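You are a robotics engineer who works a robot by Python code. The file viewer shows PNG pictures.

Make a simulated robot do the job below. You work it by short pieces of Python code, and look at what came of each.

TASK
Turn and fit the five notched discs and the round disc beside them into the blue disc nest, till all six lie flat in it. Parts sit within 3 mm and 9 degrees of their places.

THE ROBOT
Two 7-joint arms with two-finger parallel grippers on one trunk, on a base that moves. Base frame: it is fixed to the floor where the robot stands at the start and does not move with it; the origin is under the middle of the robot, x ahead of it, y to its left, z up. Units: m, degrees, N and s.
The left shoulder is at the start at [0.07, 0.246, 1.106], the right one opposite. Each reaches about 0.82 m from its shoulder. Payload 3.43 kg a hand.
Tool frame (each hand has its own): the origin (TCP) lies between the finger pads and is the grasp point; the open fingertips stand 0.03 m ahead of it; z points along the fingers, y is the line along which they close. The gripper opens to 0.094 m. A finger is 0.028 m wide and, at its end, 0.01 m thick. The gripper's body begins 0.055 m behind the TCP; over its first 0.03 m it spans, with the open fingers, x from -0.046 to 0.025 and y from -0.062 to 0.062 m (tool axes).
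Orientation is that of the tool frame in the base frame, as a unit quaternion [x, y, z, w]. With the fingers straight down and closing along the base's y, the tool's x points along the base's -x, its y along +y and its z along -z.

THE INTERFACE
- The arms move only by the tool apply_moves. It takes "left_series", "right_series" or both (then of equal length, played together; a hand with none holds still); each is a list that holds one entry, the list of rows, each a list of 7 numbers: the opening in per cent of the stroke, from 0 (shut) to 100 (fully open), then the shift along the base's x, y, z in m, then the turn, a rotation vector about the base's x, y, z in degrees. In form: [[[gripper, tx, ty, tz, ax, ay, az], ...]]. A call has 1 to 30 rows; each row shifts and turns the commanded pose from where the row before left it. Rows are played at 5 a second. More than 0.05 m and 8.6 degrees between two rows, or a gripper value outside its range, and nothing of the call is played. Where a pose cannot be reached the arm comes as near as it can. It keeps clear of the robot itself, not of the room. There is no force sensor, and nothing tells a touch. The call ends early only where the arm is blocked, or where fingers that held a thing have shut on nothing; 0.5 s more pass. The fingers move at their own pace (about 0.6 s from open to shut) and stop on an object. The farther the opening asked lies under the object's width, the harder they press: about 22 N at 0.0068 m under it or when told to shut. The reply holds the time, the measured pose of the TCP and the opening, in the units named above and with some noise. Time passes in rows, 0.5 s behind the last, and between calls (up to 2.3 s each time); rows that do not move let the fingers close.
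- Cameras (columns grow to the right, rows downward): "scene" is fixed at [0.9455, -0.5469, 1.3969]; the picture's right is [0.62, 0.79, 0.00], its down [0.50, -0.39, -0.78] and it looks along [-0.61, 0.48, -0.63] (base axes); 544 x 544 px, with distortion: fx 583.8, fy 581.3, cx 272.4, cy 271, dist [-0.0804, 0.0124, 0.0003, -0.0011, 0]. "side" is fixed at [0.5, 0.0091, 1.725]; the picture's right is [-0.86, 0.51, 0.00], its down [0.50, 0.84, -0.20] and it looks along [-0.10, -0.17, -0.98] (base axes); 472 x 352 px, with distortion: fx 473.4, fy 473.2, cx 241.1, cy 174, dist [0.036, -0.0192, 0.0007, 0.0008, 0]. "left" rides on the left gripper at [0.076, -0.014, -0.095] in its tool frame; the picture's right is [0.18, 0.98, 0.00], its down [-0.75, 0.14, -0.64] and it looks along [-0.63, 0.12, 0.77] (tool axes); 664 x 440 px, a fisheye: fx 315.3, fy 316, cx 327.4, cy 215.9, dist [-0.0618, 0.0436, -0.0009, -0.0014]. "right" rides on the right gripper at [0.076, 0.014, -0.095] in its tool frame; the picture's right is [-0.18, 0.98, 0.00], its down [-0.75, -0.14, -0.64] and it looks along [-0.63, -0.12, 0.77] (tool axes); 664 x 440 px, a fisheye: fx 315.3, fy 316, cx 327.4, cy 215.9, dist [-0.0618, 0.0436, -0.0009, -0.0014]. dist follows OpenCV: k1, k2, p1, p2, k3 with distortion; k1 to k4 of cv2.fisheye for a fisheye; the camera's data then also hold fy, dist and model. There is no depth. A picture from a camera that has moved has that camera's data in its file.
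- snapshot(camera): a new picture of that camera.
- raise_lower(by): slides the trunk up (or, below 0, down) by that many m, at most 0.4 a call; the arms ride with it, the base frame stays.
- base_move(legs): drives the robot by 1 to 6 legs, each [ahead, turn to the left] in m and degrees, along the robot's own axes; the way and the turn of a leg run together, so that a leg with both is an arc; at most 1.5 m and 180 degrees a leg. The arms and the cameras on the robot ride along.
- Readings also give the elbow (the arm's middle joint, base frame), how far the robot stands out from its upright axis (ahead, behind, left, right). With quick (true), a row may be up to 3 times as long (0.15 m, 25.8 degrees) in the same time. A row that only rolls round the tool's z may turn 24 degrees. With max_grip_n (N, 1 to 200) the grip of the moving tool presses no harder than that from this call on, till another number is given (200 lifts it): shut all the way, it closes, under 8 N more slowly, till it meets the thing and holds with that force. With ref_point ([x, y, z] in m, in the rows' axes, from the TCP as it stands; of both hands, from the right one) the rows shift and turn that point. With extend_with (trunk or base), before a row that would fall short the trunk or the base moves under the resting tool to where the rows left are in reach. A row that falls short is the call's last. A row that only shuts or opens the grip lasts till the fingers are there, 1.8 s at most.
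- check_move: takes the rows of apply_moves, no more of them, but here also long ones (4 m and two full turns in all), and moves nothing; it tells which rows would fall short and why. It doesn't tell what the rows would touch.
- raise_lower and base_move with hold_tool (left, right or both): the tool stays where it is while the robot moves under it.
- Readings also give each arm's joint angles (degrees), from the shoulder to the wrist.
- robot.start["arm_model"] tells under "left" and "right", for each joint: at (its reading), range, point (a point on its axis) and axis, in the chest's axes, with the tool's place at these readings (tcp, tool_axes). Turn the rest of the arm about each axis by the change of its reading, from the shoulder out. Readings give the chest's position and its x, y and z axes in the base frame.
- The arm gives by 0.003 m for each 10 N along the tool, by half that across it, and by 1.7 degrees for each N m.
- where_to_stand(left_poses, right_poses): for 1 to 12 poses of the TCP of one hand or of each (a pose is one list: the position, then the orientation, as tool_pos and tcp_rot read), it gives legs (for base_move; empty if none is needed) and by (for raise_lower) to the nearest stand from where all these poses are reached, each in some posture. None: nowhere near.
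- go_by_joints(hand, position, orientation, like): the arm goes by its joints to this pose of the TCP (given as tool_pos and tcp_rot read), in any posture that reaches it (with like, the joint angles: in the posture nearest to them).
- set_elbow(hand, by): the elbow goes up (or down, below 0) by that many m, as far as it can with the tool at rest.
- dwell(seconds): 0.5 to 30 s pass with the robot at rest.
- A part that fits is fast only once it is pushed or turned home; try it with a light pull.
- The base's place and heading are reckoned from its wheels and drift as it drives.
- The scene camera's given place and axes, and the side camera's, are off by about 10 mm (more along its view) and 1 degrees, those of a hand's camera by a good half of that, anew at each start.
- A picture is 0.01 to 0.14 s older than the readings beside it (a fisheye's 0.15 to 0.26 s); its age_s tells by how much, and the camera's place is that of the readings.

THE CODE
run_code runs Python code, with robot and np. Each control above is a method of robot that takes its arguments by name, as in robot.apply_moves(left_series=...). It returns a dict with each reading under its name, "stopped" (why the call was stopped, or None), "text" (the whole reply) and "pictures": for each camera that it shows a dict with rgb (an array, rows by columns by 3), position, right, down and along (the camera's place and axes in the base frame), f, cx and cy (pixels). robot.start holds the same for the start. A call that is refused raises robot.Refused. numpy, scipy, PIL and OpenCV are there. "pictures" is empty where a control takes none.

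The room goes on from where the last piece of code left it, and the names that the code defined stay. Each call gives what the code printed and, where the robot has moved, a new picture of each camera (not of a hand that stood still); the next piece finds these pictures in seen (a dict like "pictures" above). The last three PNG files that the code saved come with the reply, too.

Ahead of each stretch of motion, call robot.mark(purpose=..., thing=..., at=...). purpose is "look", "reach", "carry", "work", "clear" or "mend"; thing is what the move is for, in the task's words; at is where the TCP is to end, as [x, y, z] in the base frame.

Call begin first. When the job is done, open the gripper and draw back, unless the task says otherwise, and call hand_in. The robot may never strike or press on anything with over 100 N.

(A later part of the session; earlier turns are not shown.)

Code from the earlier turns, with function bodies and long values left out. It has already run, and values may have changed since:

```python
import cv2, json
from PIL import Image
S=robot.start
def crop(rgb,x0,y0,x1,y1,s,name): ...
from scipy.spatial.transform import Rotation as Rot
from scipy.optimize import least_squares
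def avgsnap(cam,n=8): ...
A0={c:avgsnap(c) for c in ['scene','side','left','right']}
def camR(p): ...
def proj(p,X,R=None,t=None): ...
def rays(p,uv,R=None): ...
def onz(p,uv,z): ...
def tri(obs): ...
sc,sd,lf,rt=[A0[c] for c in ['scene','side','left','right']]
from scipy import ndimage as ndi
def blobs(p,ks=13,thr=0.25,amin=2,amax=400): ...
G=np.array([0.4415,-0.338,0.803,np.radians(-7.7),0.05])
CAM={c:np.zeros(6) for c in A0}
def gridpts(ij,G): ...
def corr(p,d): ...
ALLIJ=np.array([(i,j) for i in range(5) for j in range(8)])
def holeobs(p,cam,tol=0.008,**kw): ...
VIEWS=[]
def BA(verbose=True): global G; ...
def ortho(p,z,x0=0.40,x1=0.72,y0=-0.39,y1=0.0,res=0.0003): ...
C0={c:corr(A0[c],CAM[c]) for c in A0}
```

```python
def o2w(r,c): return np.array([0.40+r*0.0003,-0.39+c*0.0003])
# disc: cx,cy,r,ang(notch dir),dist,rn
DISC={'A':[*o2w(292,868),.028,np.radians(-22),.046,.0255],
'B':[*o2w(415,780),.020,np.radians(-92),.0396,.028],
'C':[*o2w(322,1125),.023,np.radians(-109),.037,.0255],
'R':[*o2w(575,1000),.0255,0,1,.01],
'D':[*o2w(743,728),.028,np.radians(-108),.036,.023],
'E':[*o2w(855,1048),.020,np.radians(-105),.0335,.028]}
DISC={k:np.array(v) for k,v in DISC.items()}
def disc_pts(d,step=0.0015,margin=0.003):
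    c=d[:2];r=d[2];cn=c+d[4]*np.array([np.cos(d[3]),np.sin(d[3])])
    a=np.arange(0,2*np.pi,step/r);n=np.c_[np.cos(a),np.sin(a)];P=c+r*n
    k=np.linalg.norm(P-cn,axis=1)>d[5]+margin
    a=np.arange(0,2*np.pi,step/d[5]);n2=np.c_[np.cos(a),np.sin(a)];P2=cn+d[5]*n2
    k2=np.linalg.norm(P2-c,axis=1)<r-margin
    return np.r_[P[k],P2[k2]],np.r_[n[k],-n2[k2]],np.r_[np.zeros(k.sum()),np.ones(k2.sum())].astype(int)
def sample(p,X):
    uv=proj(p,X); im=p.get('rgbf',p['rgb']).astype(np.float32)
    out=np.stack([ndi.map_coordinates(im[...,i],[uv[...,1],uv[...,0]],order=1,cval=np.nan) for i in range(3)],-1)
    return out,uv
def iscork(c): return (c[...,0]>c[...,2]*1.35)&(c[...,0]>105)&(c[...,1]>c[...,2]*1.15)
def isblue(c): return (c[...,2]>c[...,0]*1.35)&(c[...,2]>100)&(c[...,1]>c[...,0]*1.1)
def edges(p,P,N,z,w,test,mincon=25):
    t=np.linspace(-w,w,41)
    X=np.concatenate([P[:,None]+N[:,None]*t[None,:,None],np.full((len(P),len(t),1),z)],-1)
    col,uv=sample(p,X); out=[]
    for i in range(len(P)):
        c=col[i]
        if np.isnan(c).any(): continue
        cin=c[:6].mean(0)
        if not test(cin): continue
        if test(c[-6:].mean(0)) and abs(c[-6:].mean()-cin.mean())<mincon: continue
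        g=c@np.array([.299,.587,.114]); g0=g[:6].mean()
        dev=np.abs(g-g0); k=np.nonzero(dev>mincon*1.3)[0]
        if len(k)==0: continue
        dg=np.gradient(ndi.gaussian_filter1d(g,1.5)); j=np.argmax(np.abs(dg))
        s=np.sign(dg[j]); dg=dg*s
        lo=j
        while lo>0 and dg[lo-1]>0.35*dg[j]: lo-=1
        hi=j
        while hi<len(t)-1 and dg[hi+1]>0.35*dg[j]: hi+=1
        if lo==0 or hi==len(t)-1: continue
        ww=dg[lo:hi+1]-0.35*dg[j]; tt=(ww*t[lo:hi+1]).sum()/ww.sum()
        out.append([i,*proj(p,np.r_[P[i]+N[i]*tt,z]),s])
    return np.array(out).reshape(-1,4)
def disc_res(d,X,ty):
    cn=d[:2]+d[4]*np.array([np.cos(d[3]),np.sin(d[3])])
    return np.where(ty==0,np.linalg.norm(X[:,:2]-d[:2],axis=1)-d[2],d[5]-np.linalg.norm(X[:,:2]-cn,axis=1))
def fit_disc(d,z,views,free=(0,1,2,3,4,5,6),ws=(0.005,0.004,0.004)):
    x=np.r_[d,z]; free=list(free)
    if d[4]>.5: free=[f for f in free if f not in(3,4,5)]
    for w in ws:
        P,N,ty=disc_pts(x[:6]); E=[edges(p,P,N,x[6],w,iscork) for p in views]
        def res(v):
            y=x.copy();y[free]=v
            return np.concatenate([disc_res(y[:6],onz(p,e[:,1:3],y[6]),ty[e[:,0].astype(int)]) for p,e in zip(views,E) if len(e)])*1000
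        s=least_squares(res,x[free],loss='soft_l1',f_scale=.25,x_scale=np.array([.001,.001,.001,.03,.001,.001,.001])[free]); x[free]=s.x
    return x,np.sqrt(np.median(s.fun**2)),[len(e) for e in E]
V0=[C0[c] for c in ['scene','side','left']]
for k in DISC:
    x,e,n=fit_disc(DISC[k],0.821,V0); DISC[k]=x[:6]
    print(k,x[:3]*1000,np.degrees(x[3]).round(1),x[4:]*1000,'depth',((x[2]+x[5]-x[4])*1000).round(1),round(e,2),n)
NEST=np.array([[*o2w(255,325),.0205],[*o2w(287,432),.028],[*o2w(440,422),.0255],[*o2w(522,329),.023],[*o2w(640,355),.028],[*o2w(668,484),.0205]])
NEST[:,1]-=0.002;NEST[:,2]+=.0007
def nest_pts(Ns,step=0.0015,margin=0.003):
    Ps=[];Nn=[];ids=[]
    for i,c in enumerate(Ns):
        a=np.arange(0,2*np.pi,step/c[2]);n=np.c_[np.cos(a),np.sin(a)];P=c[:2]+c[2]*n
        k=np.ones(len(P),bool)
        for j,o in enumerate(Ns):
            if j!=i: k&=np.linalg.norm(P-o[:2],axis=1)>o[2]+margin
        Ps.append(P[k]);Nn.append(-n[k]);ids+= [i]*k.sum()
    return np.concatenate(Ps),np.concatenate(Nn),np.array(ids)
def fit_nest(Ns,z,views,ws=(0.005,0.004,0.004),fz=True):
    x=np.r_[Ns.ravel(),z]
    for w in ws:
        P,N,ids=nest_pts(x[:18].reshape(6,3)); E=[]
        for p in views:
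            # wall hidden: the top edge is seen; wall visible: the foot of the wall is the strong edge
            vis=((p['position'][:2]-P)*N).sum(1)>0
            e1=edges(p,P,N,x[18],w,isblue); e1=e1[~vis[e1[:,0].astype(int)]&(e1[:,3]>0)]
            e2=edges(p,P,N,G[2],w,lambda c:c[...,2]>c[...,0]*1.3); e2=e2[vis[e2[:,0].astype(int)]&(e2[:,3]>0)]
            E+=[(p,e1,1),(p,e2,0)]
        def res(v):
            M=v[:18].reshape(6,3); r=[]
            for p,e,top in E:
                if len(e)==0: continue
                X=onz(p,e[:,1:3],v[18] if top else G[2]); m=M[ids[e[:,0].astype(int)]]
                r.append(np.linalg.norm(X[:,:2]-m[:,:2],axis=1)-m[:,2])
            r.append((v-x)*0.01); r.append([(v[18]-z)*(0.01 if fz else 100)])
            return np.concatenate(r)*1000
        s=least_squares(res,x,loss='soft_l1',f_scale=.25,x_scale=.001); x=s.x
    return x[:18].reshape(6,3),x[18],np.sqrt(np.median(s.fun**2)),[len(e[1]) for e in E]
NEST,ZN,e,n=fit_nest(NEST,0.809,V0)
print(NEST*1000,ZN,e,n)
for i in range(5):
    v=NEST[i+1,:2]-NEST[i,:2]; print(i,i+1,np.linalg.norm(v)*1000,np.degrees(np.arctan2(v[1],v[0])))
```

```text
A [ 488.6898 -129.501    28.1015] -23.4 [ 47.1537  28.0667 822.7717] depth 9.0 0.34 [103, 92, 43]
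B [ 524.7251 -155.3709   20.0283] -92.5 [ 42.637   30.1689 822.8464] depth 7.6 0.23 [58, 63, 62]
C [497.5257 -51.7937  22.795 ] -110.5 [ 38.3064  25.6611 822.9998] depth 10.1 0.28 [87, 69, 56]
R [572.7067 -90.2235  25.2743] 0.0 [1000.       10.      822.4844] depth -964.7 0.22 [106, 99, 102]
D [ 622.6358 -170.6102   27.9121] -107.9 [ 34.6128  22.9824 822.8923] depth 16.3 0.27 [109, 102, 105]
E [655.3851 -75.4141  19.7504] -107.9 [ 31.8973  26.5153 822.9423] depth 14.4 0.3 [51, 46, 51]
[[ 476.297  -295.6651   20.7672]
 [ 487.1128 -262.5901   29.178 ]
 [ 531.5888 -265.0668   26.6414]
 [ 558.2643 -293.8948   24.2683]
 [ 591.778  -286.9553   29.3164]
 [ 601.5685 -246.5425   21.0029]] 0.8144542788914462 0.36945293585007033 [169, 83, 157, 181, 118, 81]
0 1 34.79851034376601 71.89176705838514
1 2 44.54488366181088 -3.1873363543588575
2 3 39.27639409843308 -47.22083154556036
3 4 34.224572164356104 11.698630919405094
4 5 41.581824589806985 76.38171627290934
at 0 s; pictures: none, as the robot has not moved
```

```python
def fit_nest(Ns,z,zf,views,ws=(0.005,0.004,0.004),fz=True):
    x=np.r_[Ns.ravel(),z,zf]
    for w in ws:
        P,N,ids=nest_pts(x[:18].reshape(6,3)); E=[]
        for p in views:
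            vis=((p['position'][:2]-P)*N).sum(1)/(p['position'][2]-z)
            e1=edges(p,P,N,x[18],w,isblue); e1=e1[(vis[e1[:,0].astype(int)]<-0.03)&(e1[:,3]>0)]
            e2=edges(p,P,N,x[19],w,lambda c:c[...,2]>c[...,0]*1.3); e2=e2[(vis[e2[:,0].astype(int)]>0.25)&(e2[:,3]>0)]
            E+=[(p,e1,1),(p,e2,0)]
        def res(v):
            M=v[:18].reshape(6,3); r=[]
            for p,e,top in E:
                if len(e)==0: continue
                X=onz(p,e[:,1:3],v[18] if top else v[19]); m=M[ids[e[:,0].astype(int)]]
                r.append(np.linalg.norm(X[:,:2]-m[:,:2],axis=1)-m[:,2])
            r.append((v-x)*0.01); r.append((v[18:]-[z,zf])*(0.01 if fz else 100))
            return np.concatenate(r)*1000
        s=least_squares(res,x,loss='soft_l1',f_scale=.25,x_scale=.001); x=s.x
    return x[:18].reshape(6,3),x[18],x[19],np.sqrt(np.median(s.fun[:-22]**2)),[len(e[1]) for e in E]
NEST,ZN,ZF,e,n=fit_nest(NEST,0.813,0.807,V0)
print(NEST*1000,ZN,ZF,e,n)
for i in range(5):
    v=NEST[i+1,:2]-NEST[i,:2]; print(i,i+1,np.linalg.norm(v)*1000,np.degrees(np.arctan2(v[1],v[0])))
def overlay(p,box,s,name,sets):
    x0,y0,x1,y1=box
    im=cv2.resize(p['rgb'][y0:y1,x0:x1],None,fx=s,fy=s,interpolation=cv2.INTER_CUBIC).copy()
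    for X,col in sets:
        uv=(proj(p,X)-[x0,y0]+.5)*s-.5
        for u in uv.reshape(-1,2): cv2.circle(im,(int(round(u[0])),int(round(u[1]))),1,col,-1)
    Image.fromarray(im).save(name)
def wz(P,z): return np.c_[P,np.full(len(P),z)]
ZD=0.8228
sets=[(wz(nest_pts(NEST,margin=0)[0],ZN),(255,0,0)),(wz(nest_pts(NEST,margin=0)[0],ZF),(0,200,0))]
for d in DISC.values(): sets+=[(wz(disc_pts(d,margin=0)[0],ZD),(255,0,0)),(wz(disc_pts(d,margin=0)[0],G[2]),(0,200,0))]
overlay(C0['scene'],(160,270,440,470),5,'a.png',sets)
overlay(C0['left'],(60,0,310,160),5,'b.png',sets)
overlay(C0['side'],(85,100,255,300),6,'c.png',sets)
```

```text
[[ 476.2866 -294.9149   20.2249]
 [ 487.0225 -262.3323   28.4086]
 [ 532.2099 -264.9151   25.7188]
 [ 557.919  -293.592    23.3911]
 [ 592.0565 -286.4269   28.4424]
 [ 601.5541 -246.3581   20.369 ]] 0.813095299464096 0.8080328515554204 0.16627399256289796 [166, 145, 143, 92, 115, 120]
0 1 34.305779129405934 71.76291462576955
1 2 45.26108939433261 -3.271355048656679
2 3 38.51390480525846 -48.12344487488554
3 4 34.88133248996204 11.853648630029037
4 5 41.17906087605532 76.66509977635714
at 0 s; pictures: a.png, b.png, c.png
```

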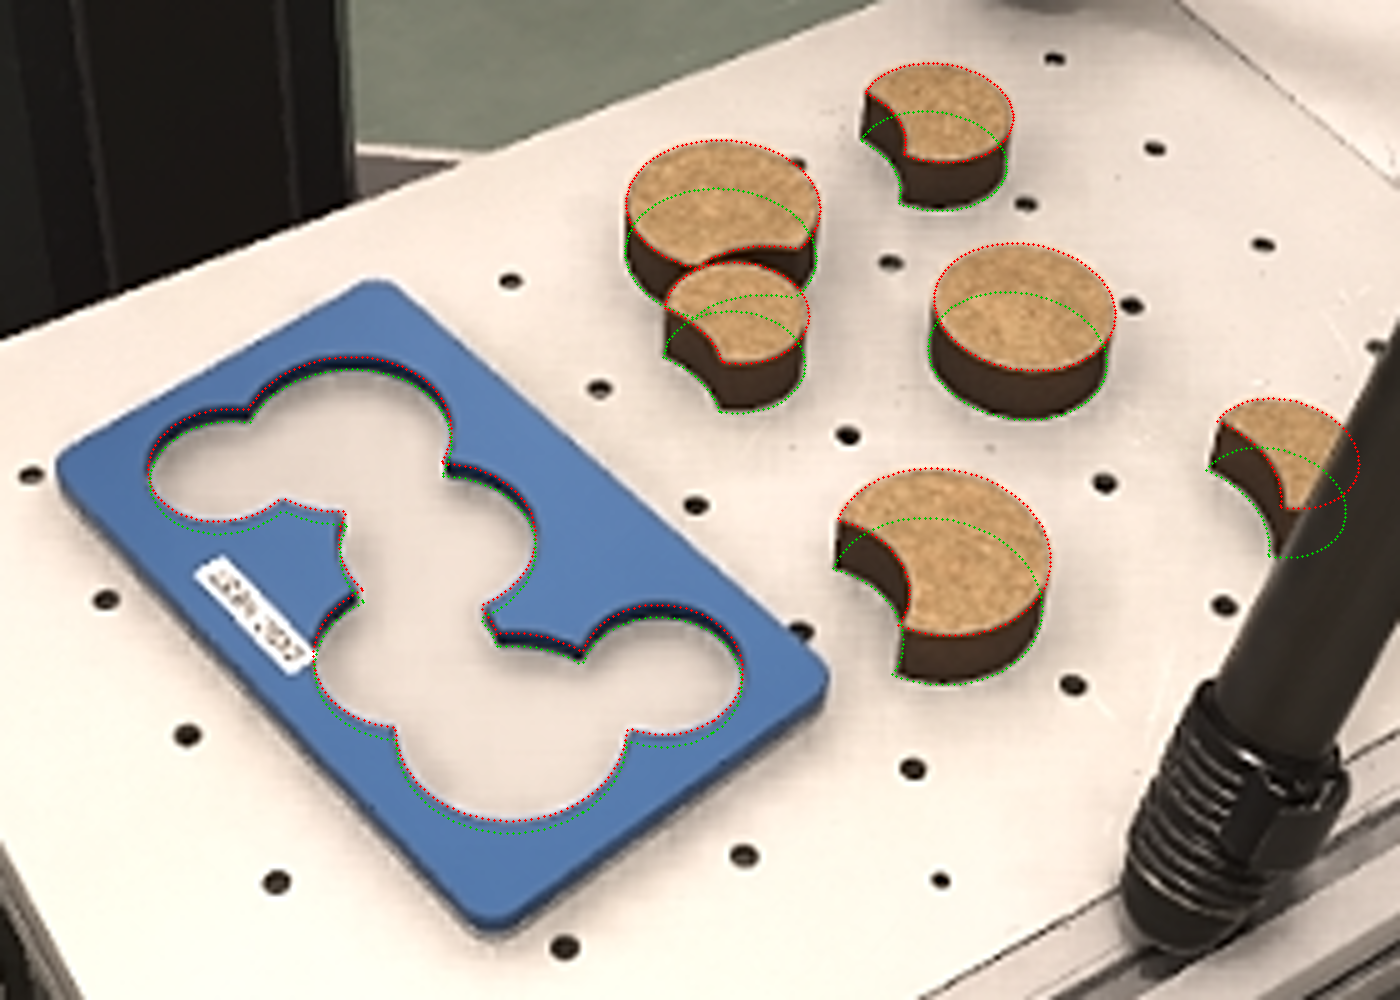

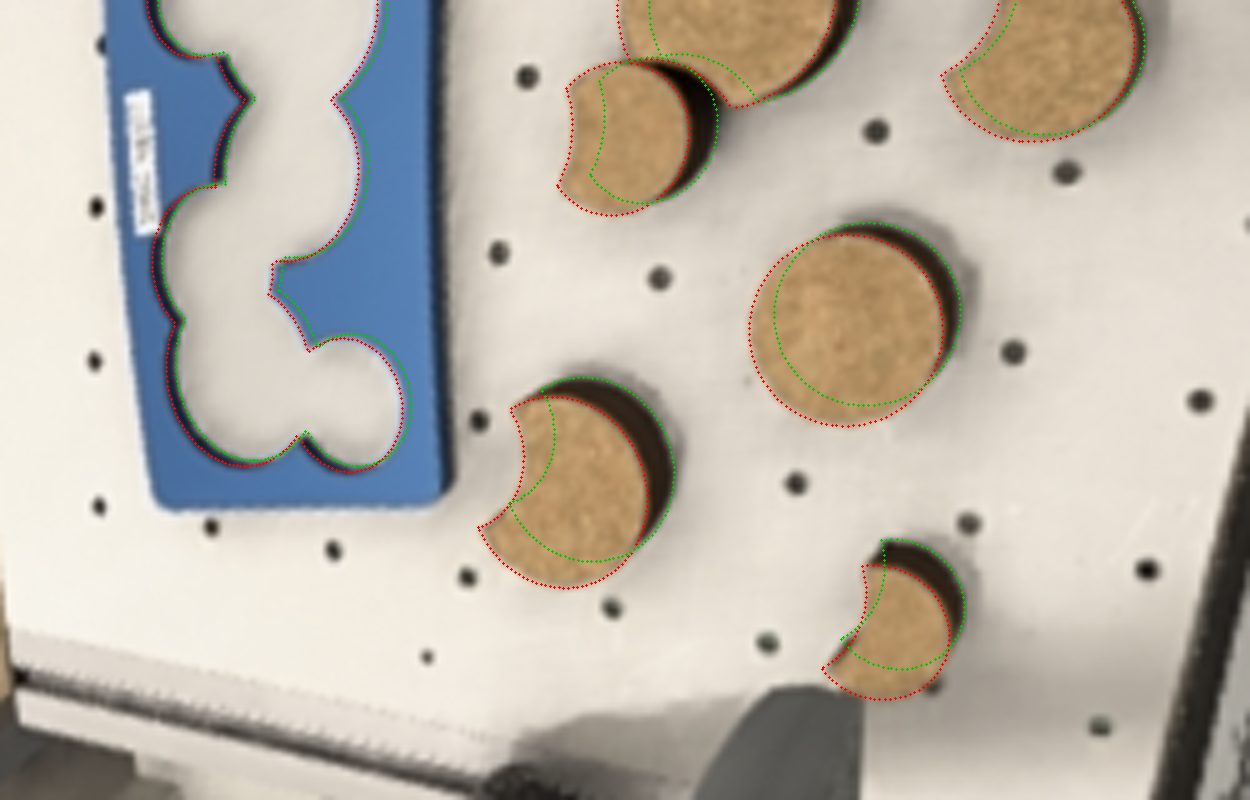

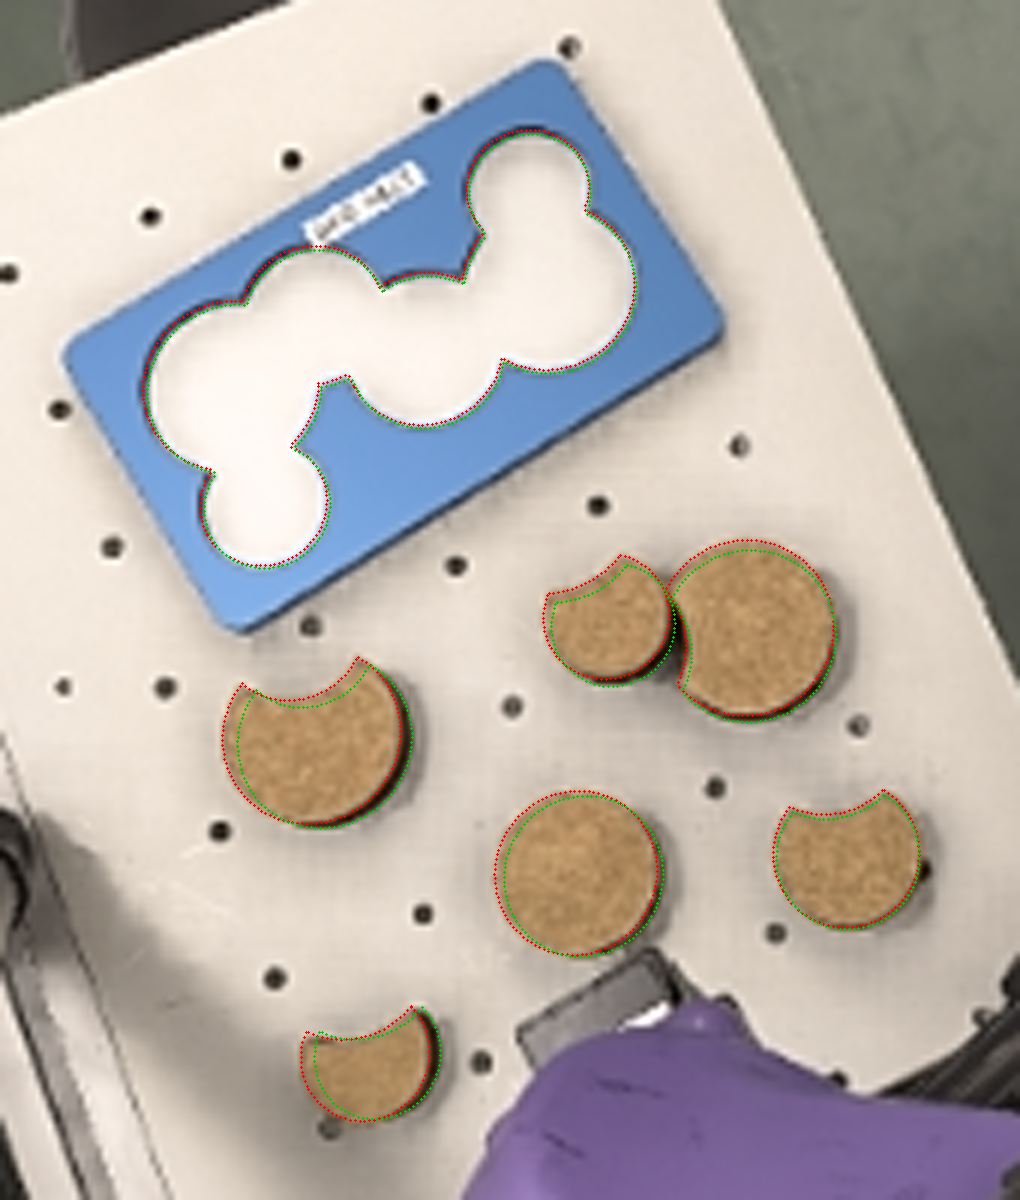

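```python
def plane(p,a,b):
    v=rays(p,[a,b]);n=np.cross(v[0],v[1]);n/=np.linalg.norm(n);return n,n@p['position']
def line3(pl,zs):
    out=[]
    for z in zs:
        A=np.array([n[:2] for n,d in pl]);b=np.array([d-n[2]*z for n,d in pl])
        x=np.linalg.lstsq(A,b,rcond=None)[0]; out.append([*x,z,np.abs(A@x-b).max()])
    return np.array(out)
L1=line3([plane(C0['scene'],(415,412),(521,205)),plane(C0['side'],(77,247),(58,302)),plane(C0['left'],(163,170),(163,195))],[.82,.9,1.0,1.05,1.1,1.15])
print(L1)
L2=line3([plane(C0['scene'],(380,246),(480,180)),plane(C0['left'],(342,15),(287,285)),plane(C0['right'],(555,170),(576,310))],[.82,.9,1.0,1.05,1.1,1.15])
print(L2)
crop(sc['rgb'],300,0,544,300,4,'a.png')
crop(sc['rgb'],0,0,200,180,5,'b.png')
crop(sd['rgb'],0,0,472,352,3,'c.png')
```

```text
[[ 0.7312 -0.1938  0.82    0.0015]
 [ 0.7297 -0.1573  0.9     0.0016]
 [ 0.7279 -0.1116  1.      0.0017]
 [ 0.727  -0.0888  1.05    0.0017]
 [ 0.7261 -0.066   1.1     0.0018]
 [ 0.7251 -0.0431  1.15    0.0018]]
[[0.4482 0.0352 0.82   0.0005]
 [0.5096 0.0302 0.9    0.0005]
 [0.5864 0.0239 1.     0.0005]
 [0.6248 0.0208 1.05   0.0005]
 [0.6632 0.0176 1.1    0.0005]
 [0.7016 0.0145 1.15   0.0005]]
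at 0 s; pictures: a.png, b.png, c.png
```

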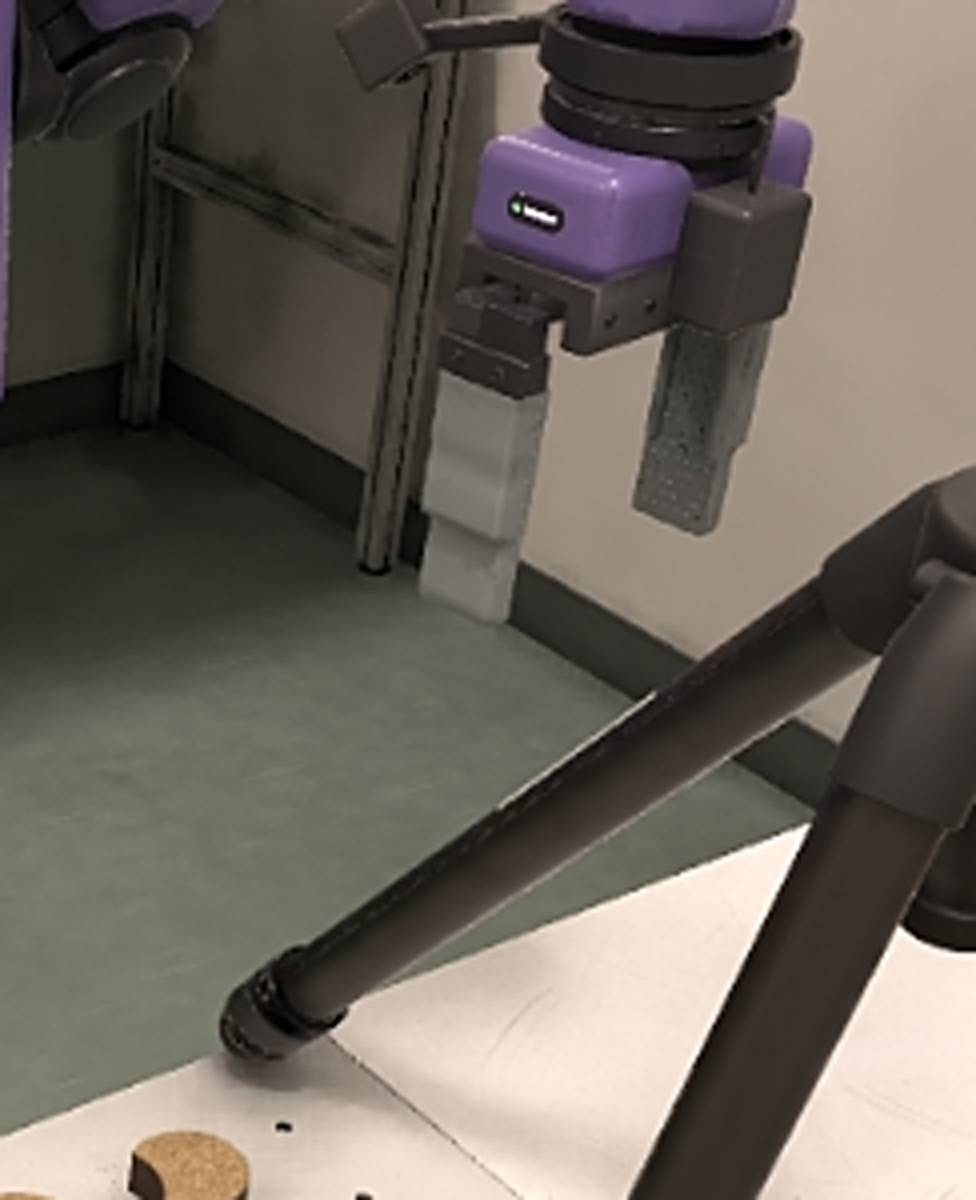

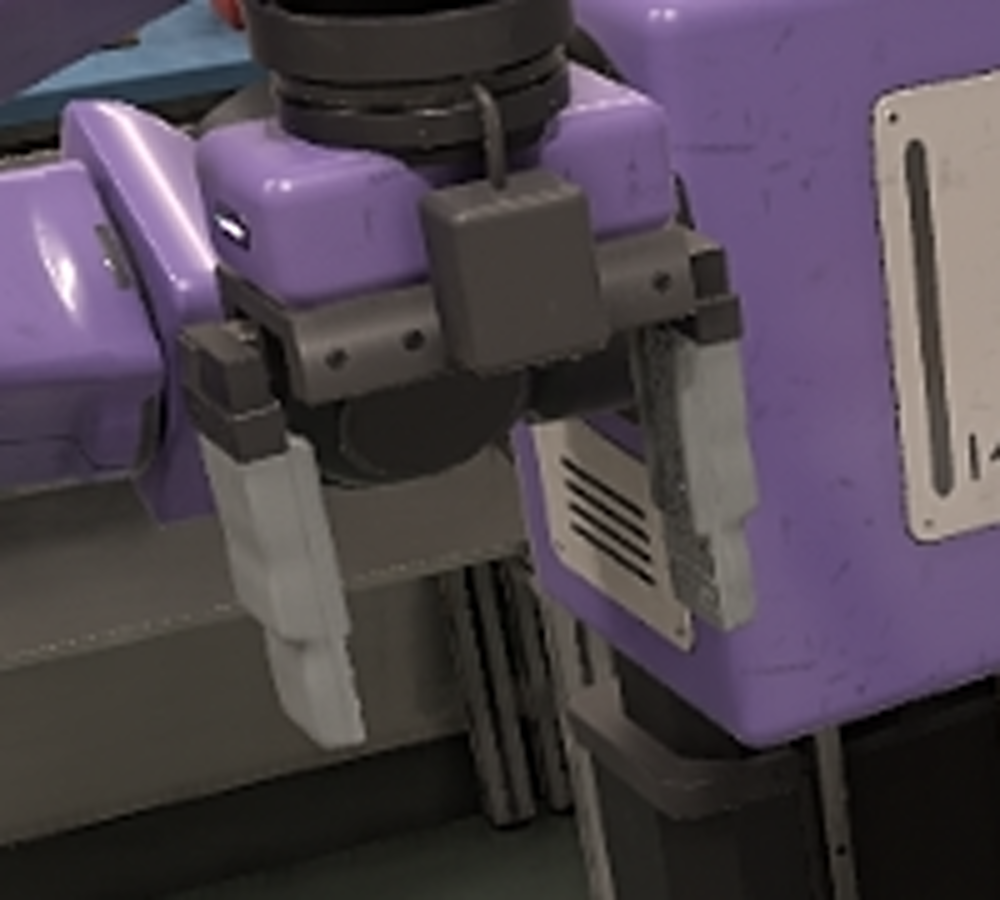

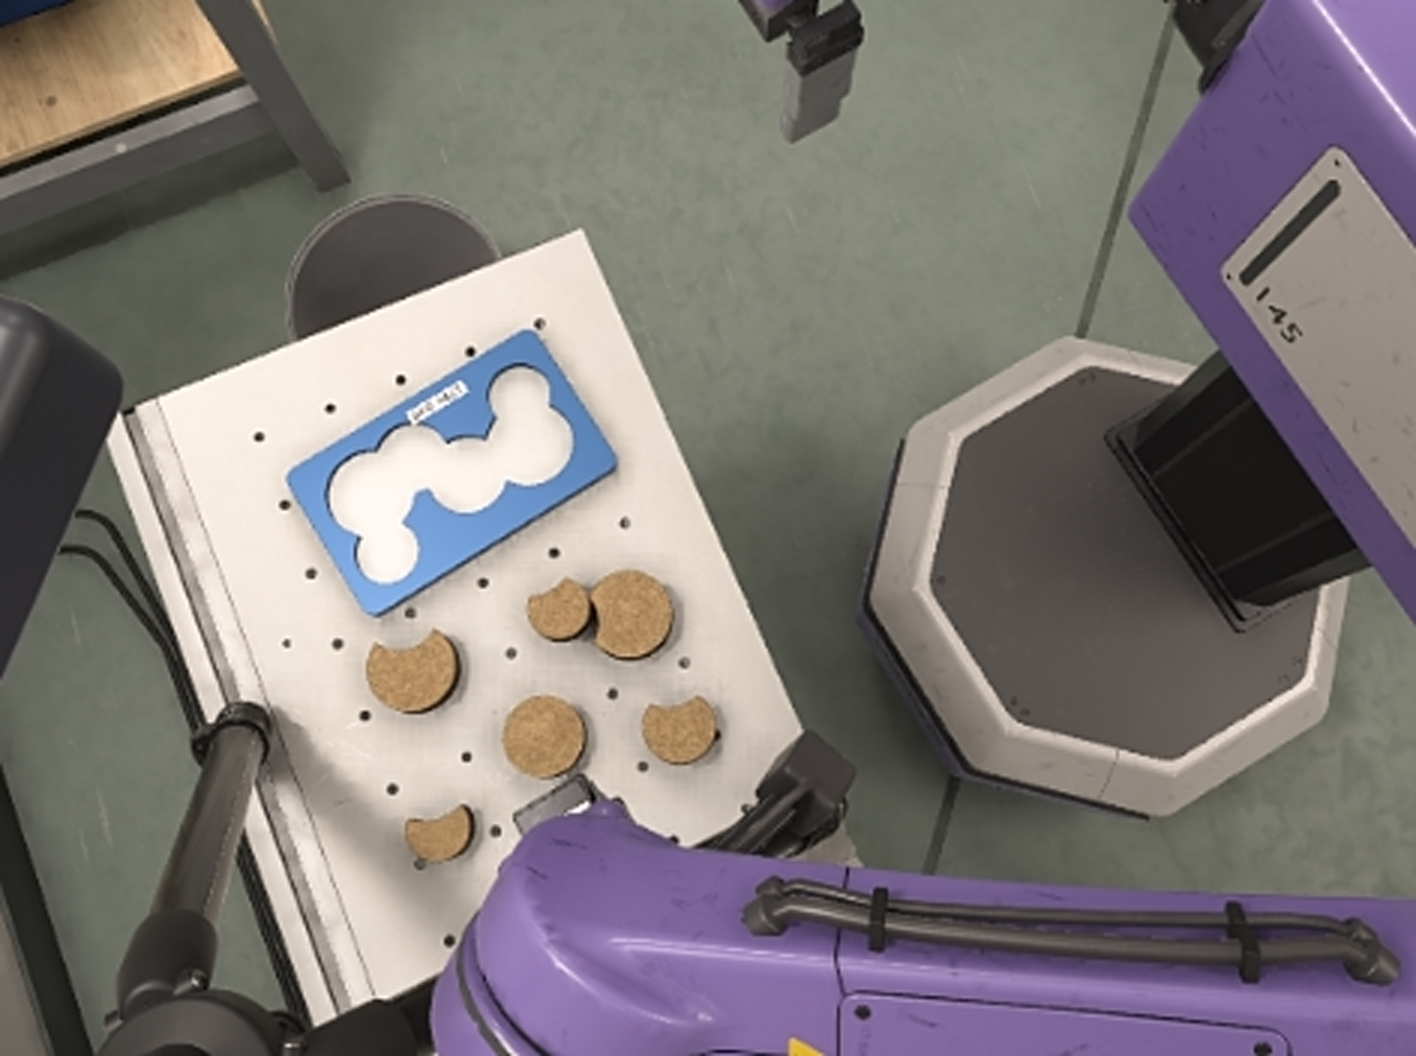

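```python
def toolpose(rd,h='right'):
    return np.array(rd[h+'_tool_pos']),Rot.from_quat(rd[h+'_tcp_rot']).as_matrix()
def seg(a,b,n=15): return np.linspace(a,b,n)
def fingermodel(gap,w=0.028,t=0.01):
    out=[]
    for s in(-1,1):
        y0=s*gap/2;y1=s*(gap/2+t)
        for x in(-w/2,w/2):
            out+=[seg([x,y0,.03],[x,y0,-.04],40),seg([x,y1,.03],[x,y1,0.01]),seg([x,y0,.03],[x,y1,.03],8)]
        out+=[seg([-w/2,y0,.03],[w/2,y0,.03]),seg([-w/2,y1,.03],[w/2,y1,.03])]
    return np.concatenate(out)
t,R=toolpose(S); tl,Rl=toolpose(S,'left')
F=fingermodel(.094)
overlay(C0['right'],(130,110,550,330),4,'a.png',[(F@R.T+t,(255,0,0))])
overlay(C0['scene'],(20,20,180,170),7,'b.png',[(F@R.T+t,(255,0,0))])
overlay(C0['scene'],(380,20,520,170),7,'c.png',[(F@Rl.T+tl,(255,0,0))])
print(A0['right']['rd'].keys())
print((A0['right']['position']-t)@R, R.T@camR(A0['right']))
ps=[robot.snapshot(camera='right')['pictures']['right'] for i in range(5)]
for p in ps: print(p['position'],p['right'],p['along'])
```

```text
dict_keys(['stopped', 'text', 'taken', 'pictures'])
[ 0.0764  0.0138 -0.0948] [[-0.1837 -0.7539 -0.6308]
 [ 0.983  -0.1396 -0.1195]
 [ 0.002  -0.642   0.7667]]
[ 0.2208 -0.2883  1.2046] [ 0.1857  0.9826 -0.0021] [ 0.6306 -0.1207 -0.7667]
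[ 0.2208 -0.2883  1.2046] [ 0.1857  0.9826 -0.0021] [ 0.6306 -0.1207 -0.7667]
[ 0.2208 -0.2883  1.2046] [ 0.1857  0.9826 -0.0021] [ 0.6306 -0.1207 -0.7667]
[ 0.2208 -0.2883  1.2046] [ 0.1857  0.9826 -0.0021] [ 0.6306 -0.1207 -0.7667]
[ 0.2208 -0.2883  1.2046] [ 0.1857  0.9826 -0.0021] [ 0.6306 -0.1207 -0.7667]
at 0 s; pictures: a.png, b.png, c.png
```

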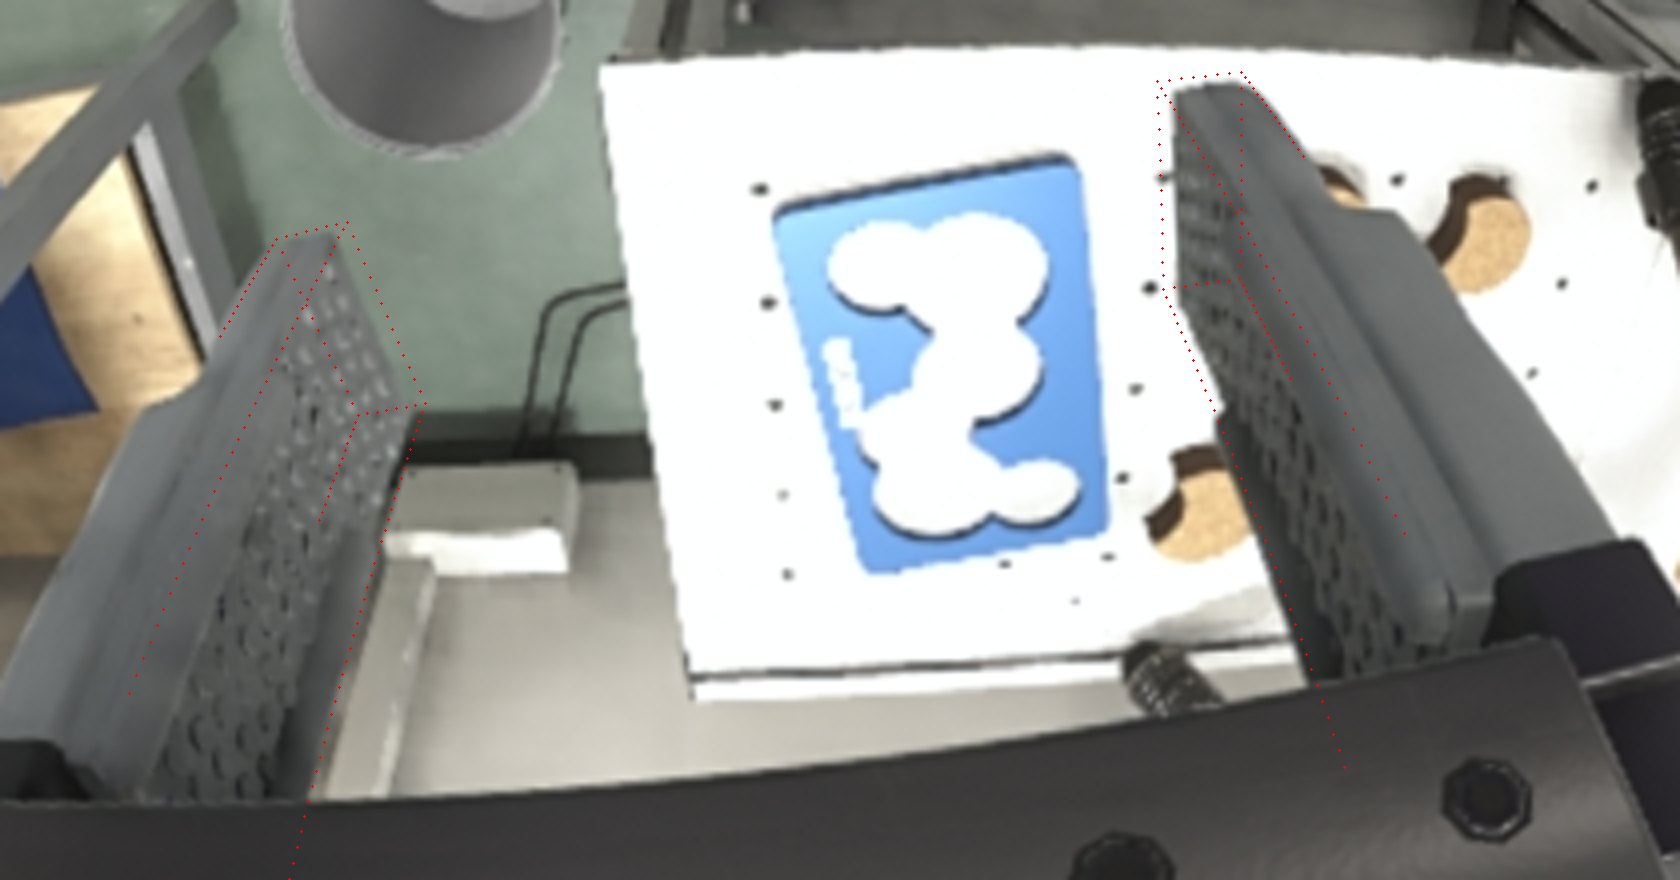

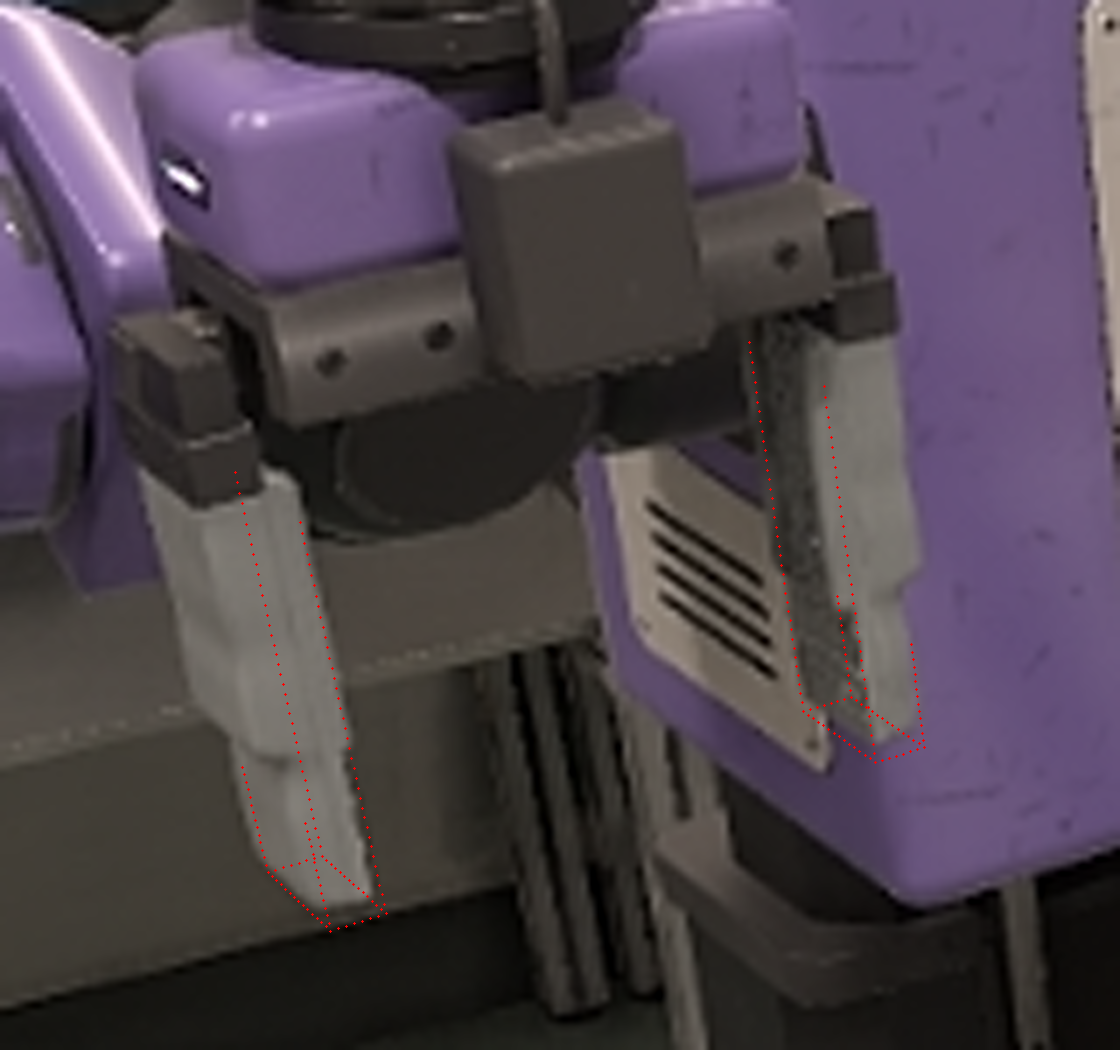

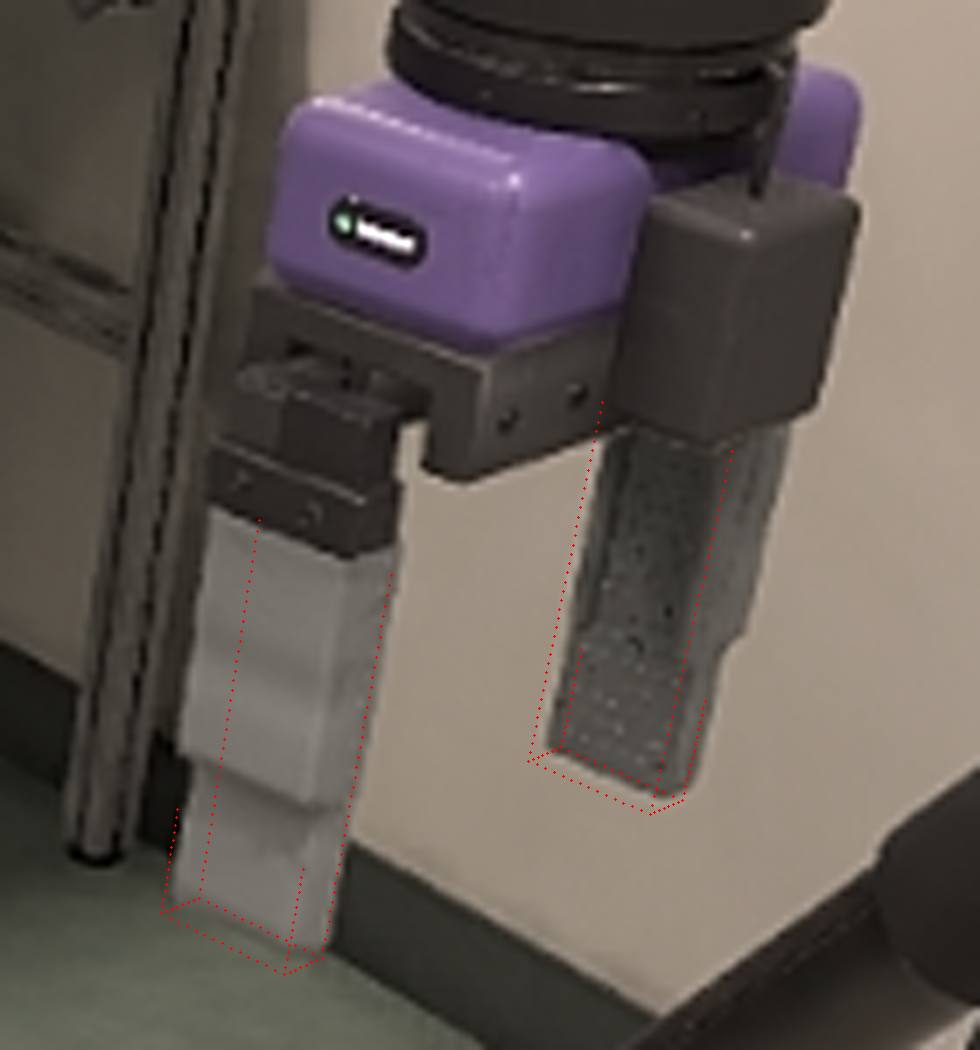

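```python
AM=S['arm_model']
def fk(q,h='right',chest=np.array([0,0,1.1064])):
    m=AM[h]; T=np.eye(4); pts=[]
    for i in range(7):
        a=np.array(m['axis'][i]);a/=np.linalg.norm(a);p=np.array(m['point'][i])
        pts.append(T[:3,:3]@p+T[:3,3]+chest)
        Ri=Rot.from_rotvec(a*np.radians(q[i]-m['at'][i])).as_matrix()
        Ti=np.eye(4);Ti[:3,:3]=Ri;Ti[:3,3]=p-Ri@p;T=T@Ti
    return T[:3,:3]@m['tcp']+T[:3,3]+chest,T[:3,:3]@np.array(m['tool_axes']).T,np.array(pts)
R0=np.diag([-1.,1,-1])
def ori(psi,lean=0): # lean>0: wrist goes toward the camera side
    return Rot.from_euler('z',psi,degrees=True).as_matrix()@Rot.from_euler('y',-lean,degrees=True).as_matrix()@R0
def chk(seq,p0=None,Rs=None):
    p=np.array(S['right_tool_pos']) if p0 is None else p0;Rc=R0 if Rs is None else Rs;rows=[]
    for q,psi,ln in seq:
        Rn=ori(psi,ln);rows.append([80,*(np.array(q)-p),*Rot.from_matrix(Rn@Rc.T).as_rotvec(degrees=True)]);p=np.array(q);Rc=Rn
    r=robot.check_move(right_series=[[[float(v) for v in row] for row in rows]]);return r
r=chk([([.56,-.13,.9],20,0),([.532,-.265,.845],0,0),([.489,-.13,.84],-23,0),([.487,-.262,.845],-3,0),([.6,-.13,.89],72,10),([.655,-.075,.84],72,10),([.56,-.18,.89],-18,10),([.476,-.295,.845],-108,10)])
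print(r['text']);print(r.keys())
r=chk([([.56,-.13,.9],20,0),([.6,-.13,.89],72,10),([.655,-.075,.84],72,10),([.56,-.18,.89],162,10),([.476,-.295,.845],252,10)])
print(r['text'])
r=chk([([.56,-.13,.9],20,0),([.4975,-.052,.84],70,0),([.558,-.293,.845],-48,0)])
print(r['text'])
```

```text
every row is in reach
dict_keys(['stopped', 'text', 'every row is in reach', 'pictures'])
every row is in reach
every row is in reach
at 0 s; pictures: scene, side
```

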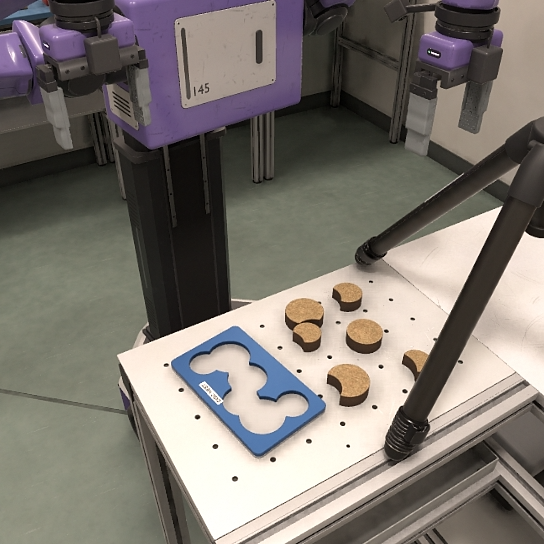

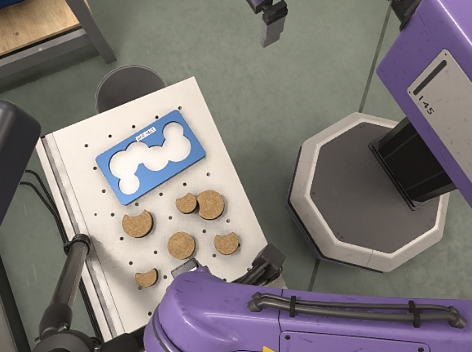

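```python
from scipy.interpolate import BSpline
CMD=dict(p=np.array(S['right_tool_pos']),psi=0.,lean=0.,g=100.)
def pct(w): return float(np.clip(w/0.094*100,0,100))
def plan(ctrl,v=0.035,w=8.0,nmin=1,ease=True):
    # ctrl: list of [x,y,z,psi,lean,g]; smooth B-spline from the commanded pose, corners rounded
    C=np.array([[*CMD['p'],CMD['psi'],CMD['lean'],CMD['g']]]+[list(c) for c in ctrl],float)
    k=min(2,len(C)-1); kn=np.r_[[0]*k,np.linspace(0,1,len(C)-k+1),[1]*k]
    Q=BSpline(kn,C,k)(np.linspace(0,1,600)); d=np.diff(Q,axis=0)
    cost=np.maximum(np.linalg.norm(d[:,:3],axis=1)/v,np.linalg.norm(d[:,3:5],axis=1)/w)+1e-9
    s=np.r_[0,np.cumsum(cost)]
    for n in range(nmin,200):
        i=np.arange(n); sp=np.minimum(1,np.minimum(i+.7,n-i-.3)/2.2) if ease else np.ones(n)
        if sp.sum()>=s[-1]: break
    u=np.cumsum(sp)/sp.sum()*s[-1]
    return np.stack([np.interp(u,s,Q[:,j]) for j in range(6)],-1)
def torows(W):
    p=CMD['p'];Rc=ori(CMD['psi'],CMD['lean']);rows=[]
    for w in W:
        Rn=ori(w[3],w[4]);rows.append([float(x) for x in [np.clip(w[5],0,100),*(w[:3]-p),*Rot.from_matrix(Rn@Rc.T).as_rotvec(degrees=True)]]);p=w[:3];Rc=Rn
    return rows
def report(r):
    t,R=toolpose(r)
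    print('stopped',r['stopped'],'t',r['time'],'pos',t,'err mm',(t-CMD['p'])*1000,'rot err',Rot.from_matrix(R@ori(CMD['psi'],CMD['lean']).T).as_rotvec(degrees=True).round(2),'gap',r['right_finger_gap'],r['right_joint angles'],'chest',r['chest position'])
def play(W,**kw):
    global LAST
    r=robot.apply_moves(right_series=[torows(W)],**kw); w=W[-1]
    CMD.update(p=np.array(w[:3]),psi=w[3],lean=w[4],g=w[5]); LAST=r; report(r); return r
d=DISC['R']
W=plan([[0.50,-0.16,0.98,15,0,90],[d[0],d[1],0.885,20,0,pct(.072)]],v=0.04)
n=len(W); sp=np.minimum(1,np.minimum(np.arange(n)+.7,np.maximum(10-np.arange(n)-.3,0))/2.2); sp/=sp.sum()
left=[[100,*(float(x) for x in s*np.array([-0.06,0.17,0.02])),0,0,0] for s in sp]
print(n)
robot.mark(purpose='reach',thing='round disc',at=[float(d[0]),float(d[1]),0.842])
r=play(W,left_series=[left]); print(r['text'])
```

```text
13
stopped None t 3.1 pos [ 0.5727 -0.0916  0.8835] err mm [-0.0067 -1.3765 -1.5   ] rot err [-0.25  0.07 -0.3 ] gap 0.0721 [95.5, 23.1, 76.7, 76.6, -53.2, -96.5, 61.8] chest [-0.0002, 0.0003, 1.1065]
time: 3.1
left_tool_pos: [0.495, 0.202, 1.121]
left_tcp_rot: [0.0, 1.0, 0.0, -0.001]
left_finger_gap: 0.094
left_joint angles: [159.2, 21.3, 27.1, 92.8, -0.4, -93.4, 54.8]
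left_elbow: [0.1918, 0.337, 1.3516]
right_tool_pos: [0.5727, -0.0916, 0.8835]
right_tcp_rot: [-0.171, 0.985, -0.002, -0.001]
right_finger_gap: 0.0721
right_joint angles: [95.5, 23.1, 76.7, 76.6, -53.2, -96.5, 61.8]
right_elbow: [0.3465, -0.3322, 1.1257]
left joints allow a turn about the tool's z of: [300.0, -150.0]
right joints allow a turn about the tool's z of: [160.0, -250.0]
trunk travel left (down, up): [-0.686, 0.154]
robot x, y, heading: [0.0017, -0.0029, -0.0]
stands out: [0.628, 0.272, 0.413, 0.408]
chest position: [-0.0002, 0.0003, 1.1065]
chest axes: [[1.0, 0.0, -0.0001], [0.0, 1.0, -0.0002], [0.0001, 0.0002, 1.0]]
at 3 s; pictures: scene, right, left, side
```

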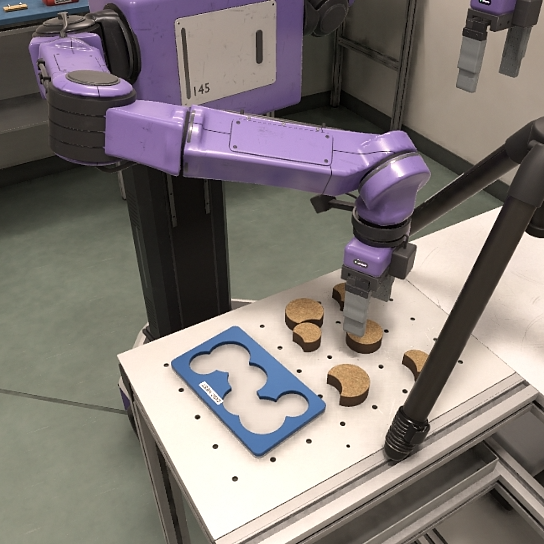

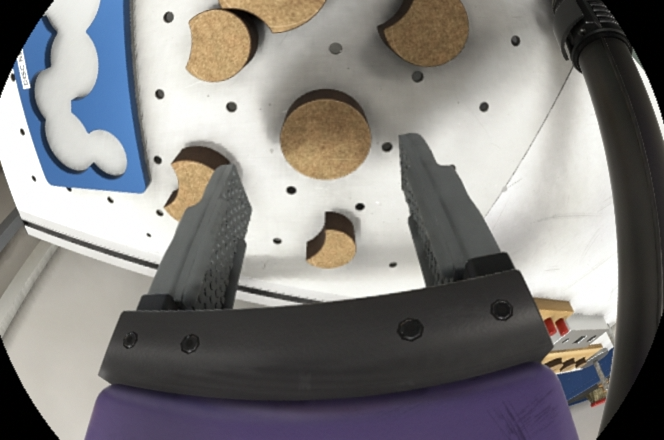

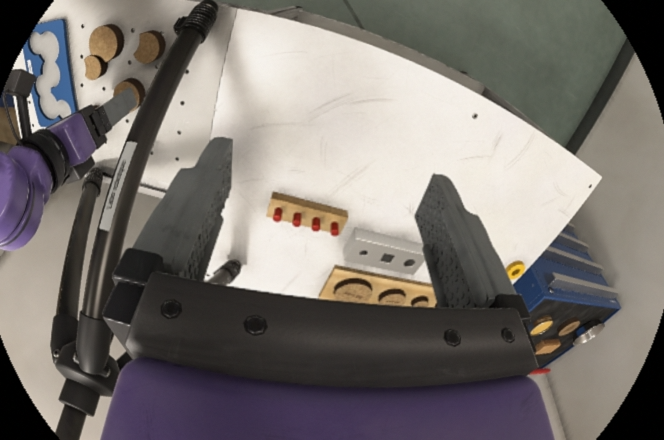

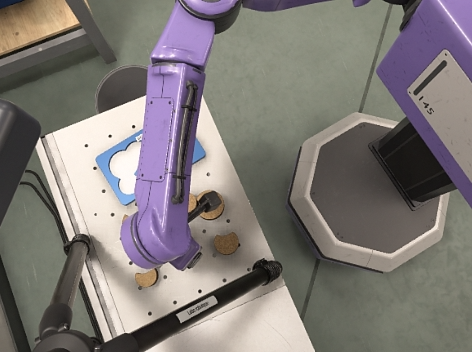

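```python
A1={c:avgsnap(c,6) for c in ['scene','side','left','right']}
def pnp(p,cam,tol=0.008,show=False,**kw):
    kw=dict(dict(ks=19,amax=160),**kw)
    ij,uv=holeobs(p,cam,tol,**kw)
    for it in range(2):
        f=lambda d:np.r_[((proj(corr(p,d),gridpts(ij,G))-uv)/.2).ravel(),(d-CAM[cam])/np.array([.004]*3+[.002]*3)]
        s=least_squares(f,CAM[cam],loss='soft_l1',x_scale=.01)
        e=np.linalg.norm(proj(corr(p,s.x),gridpts(ij,G))-uv,axis=1)
        if it==0: ij,uv=ij[e<.8],uv[e<.8]
    print('pnp',cam,len(ij),'rms',np.sqrt((e**2).mean()).round(2),np.degrees(s.x[:3]),s.x[3:]*1000)
    return corr(p,s.x),ij,uv
for c in ['right','left']:
    q,ij,uv=pnp(A1[c],c); VIEWS.append(dict(cam=c,p=A1[c],ij=ij,uv=uv))
q,ij,uv=pnp(A1['side'],'side',ks=13,amax=35); VIEWS.append(dict(cam='side',p=A1['side'],ij=ij,uv=uv))
t1,R1=toolpose(LAST)
crop(A1['right']['rgb'],190,120,460,260,6,'a.png')
overlay(corr(A1['scene'],CAM['scene']),(320,240,420,360),9,'b.png',[(fingermodel(.0721)@R1.T+t1,(255,0,0))])
crop(A1['scene']['rgb'],290,110,460,360,5,'c.png')
```

```text
pnp right 16 rms 0.22 [0.6112 0.5729 0.386 ] [-1.7888  2.0323  0.3504]
pnp left 9 rms 0.18 [0.0891 0.3946 0.0017] [-1.2797  0.1897 -4.846 ]
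pnp side 15 rms 0.26 [-0.1074  0.0832  0.2083] [-0.9119  2.9142  6.7217]
at 3 s; pictures: a.png, b.png, c.png
```

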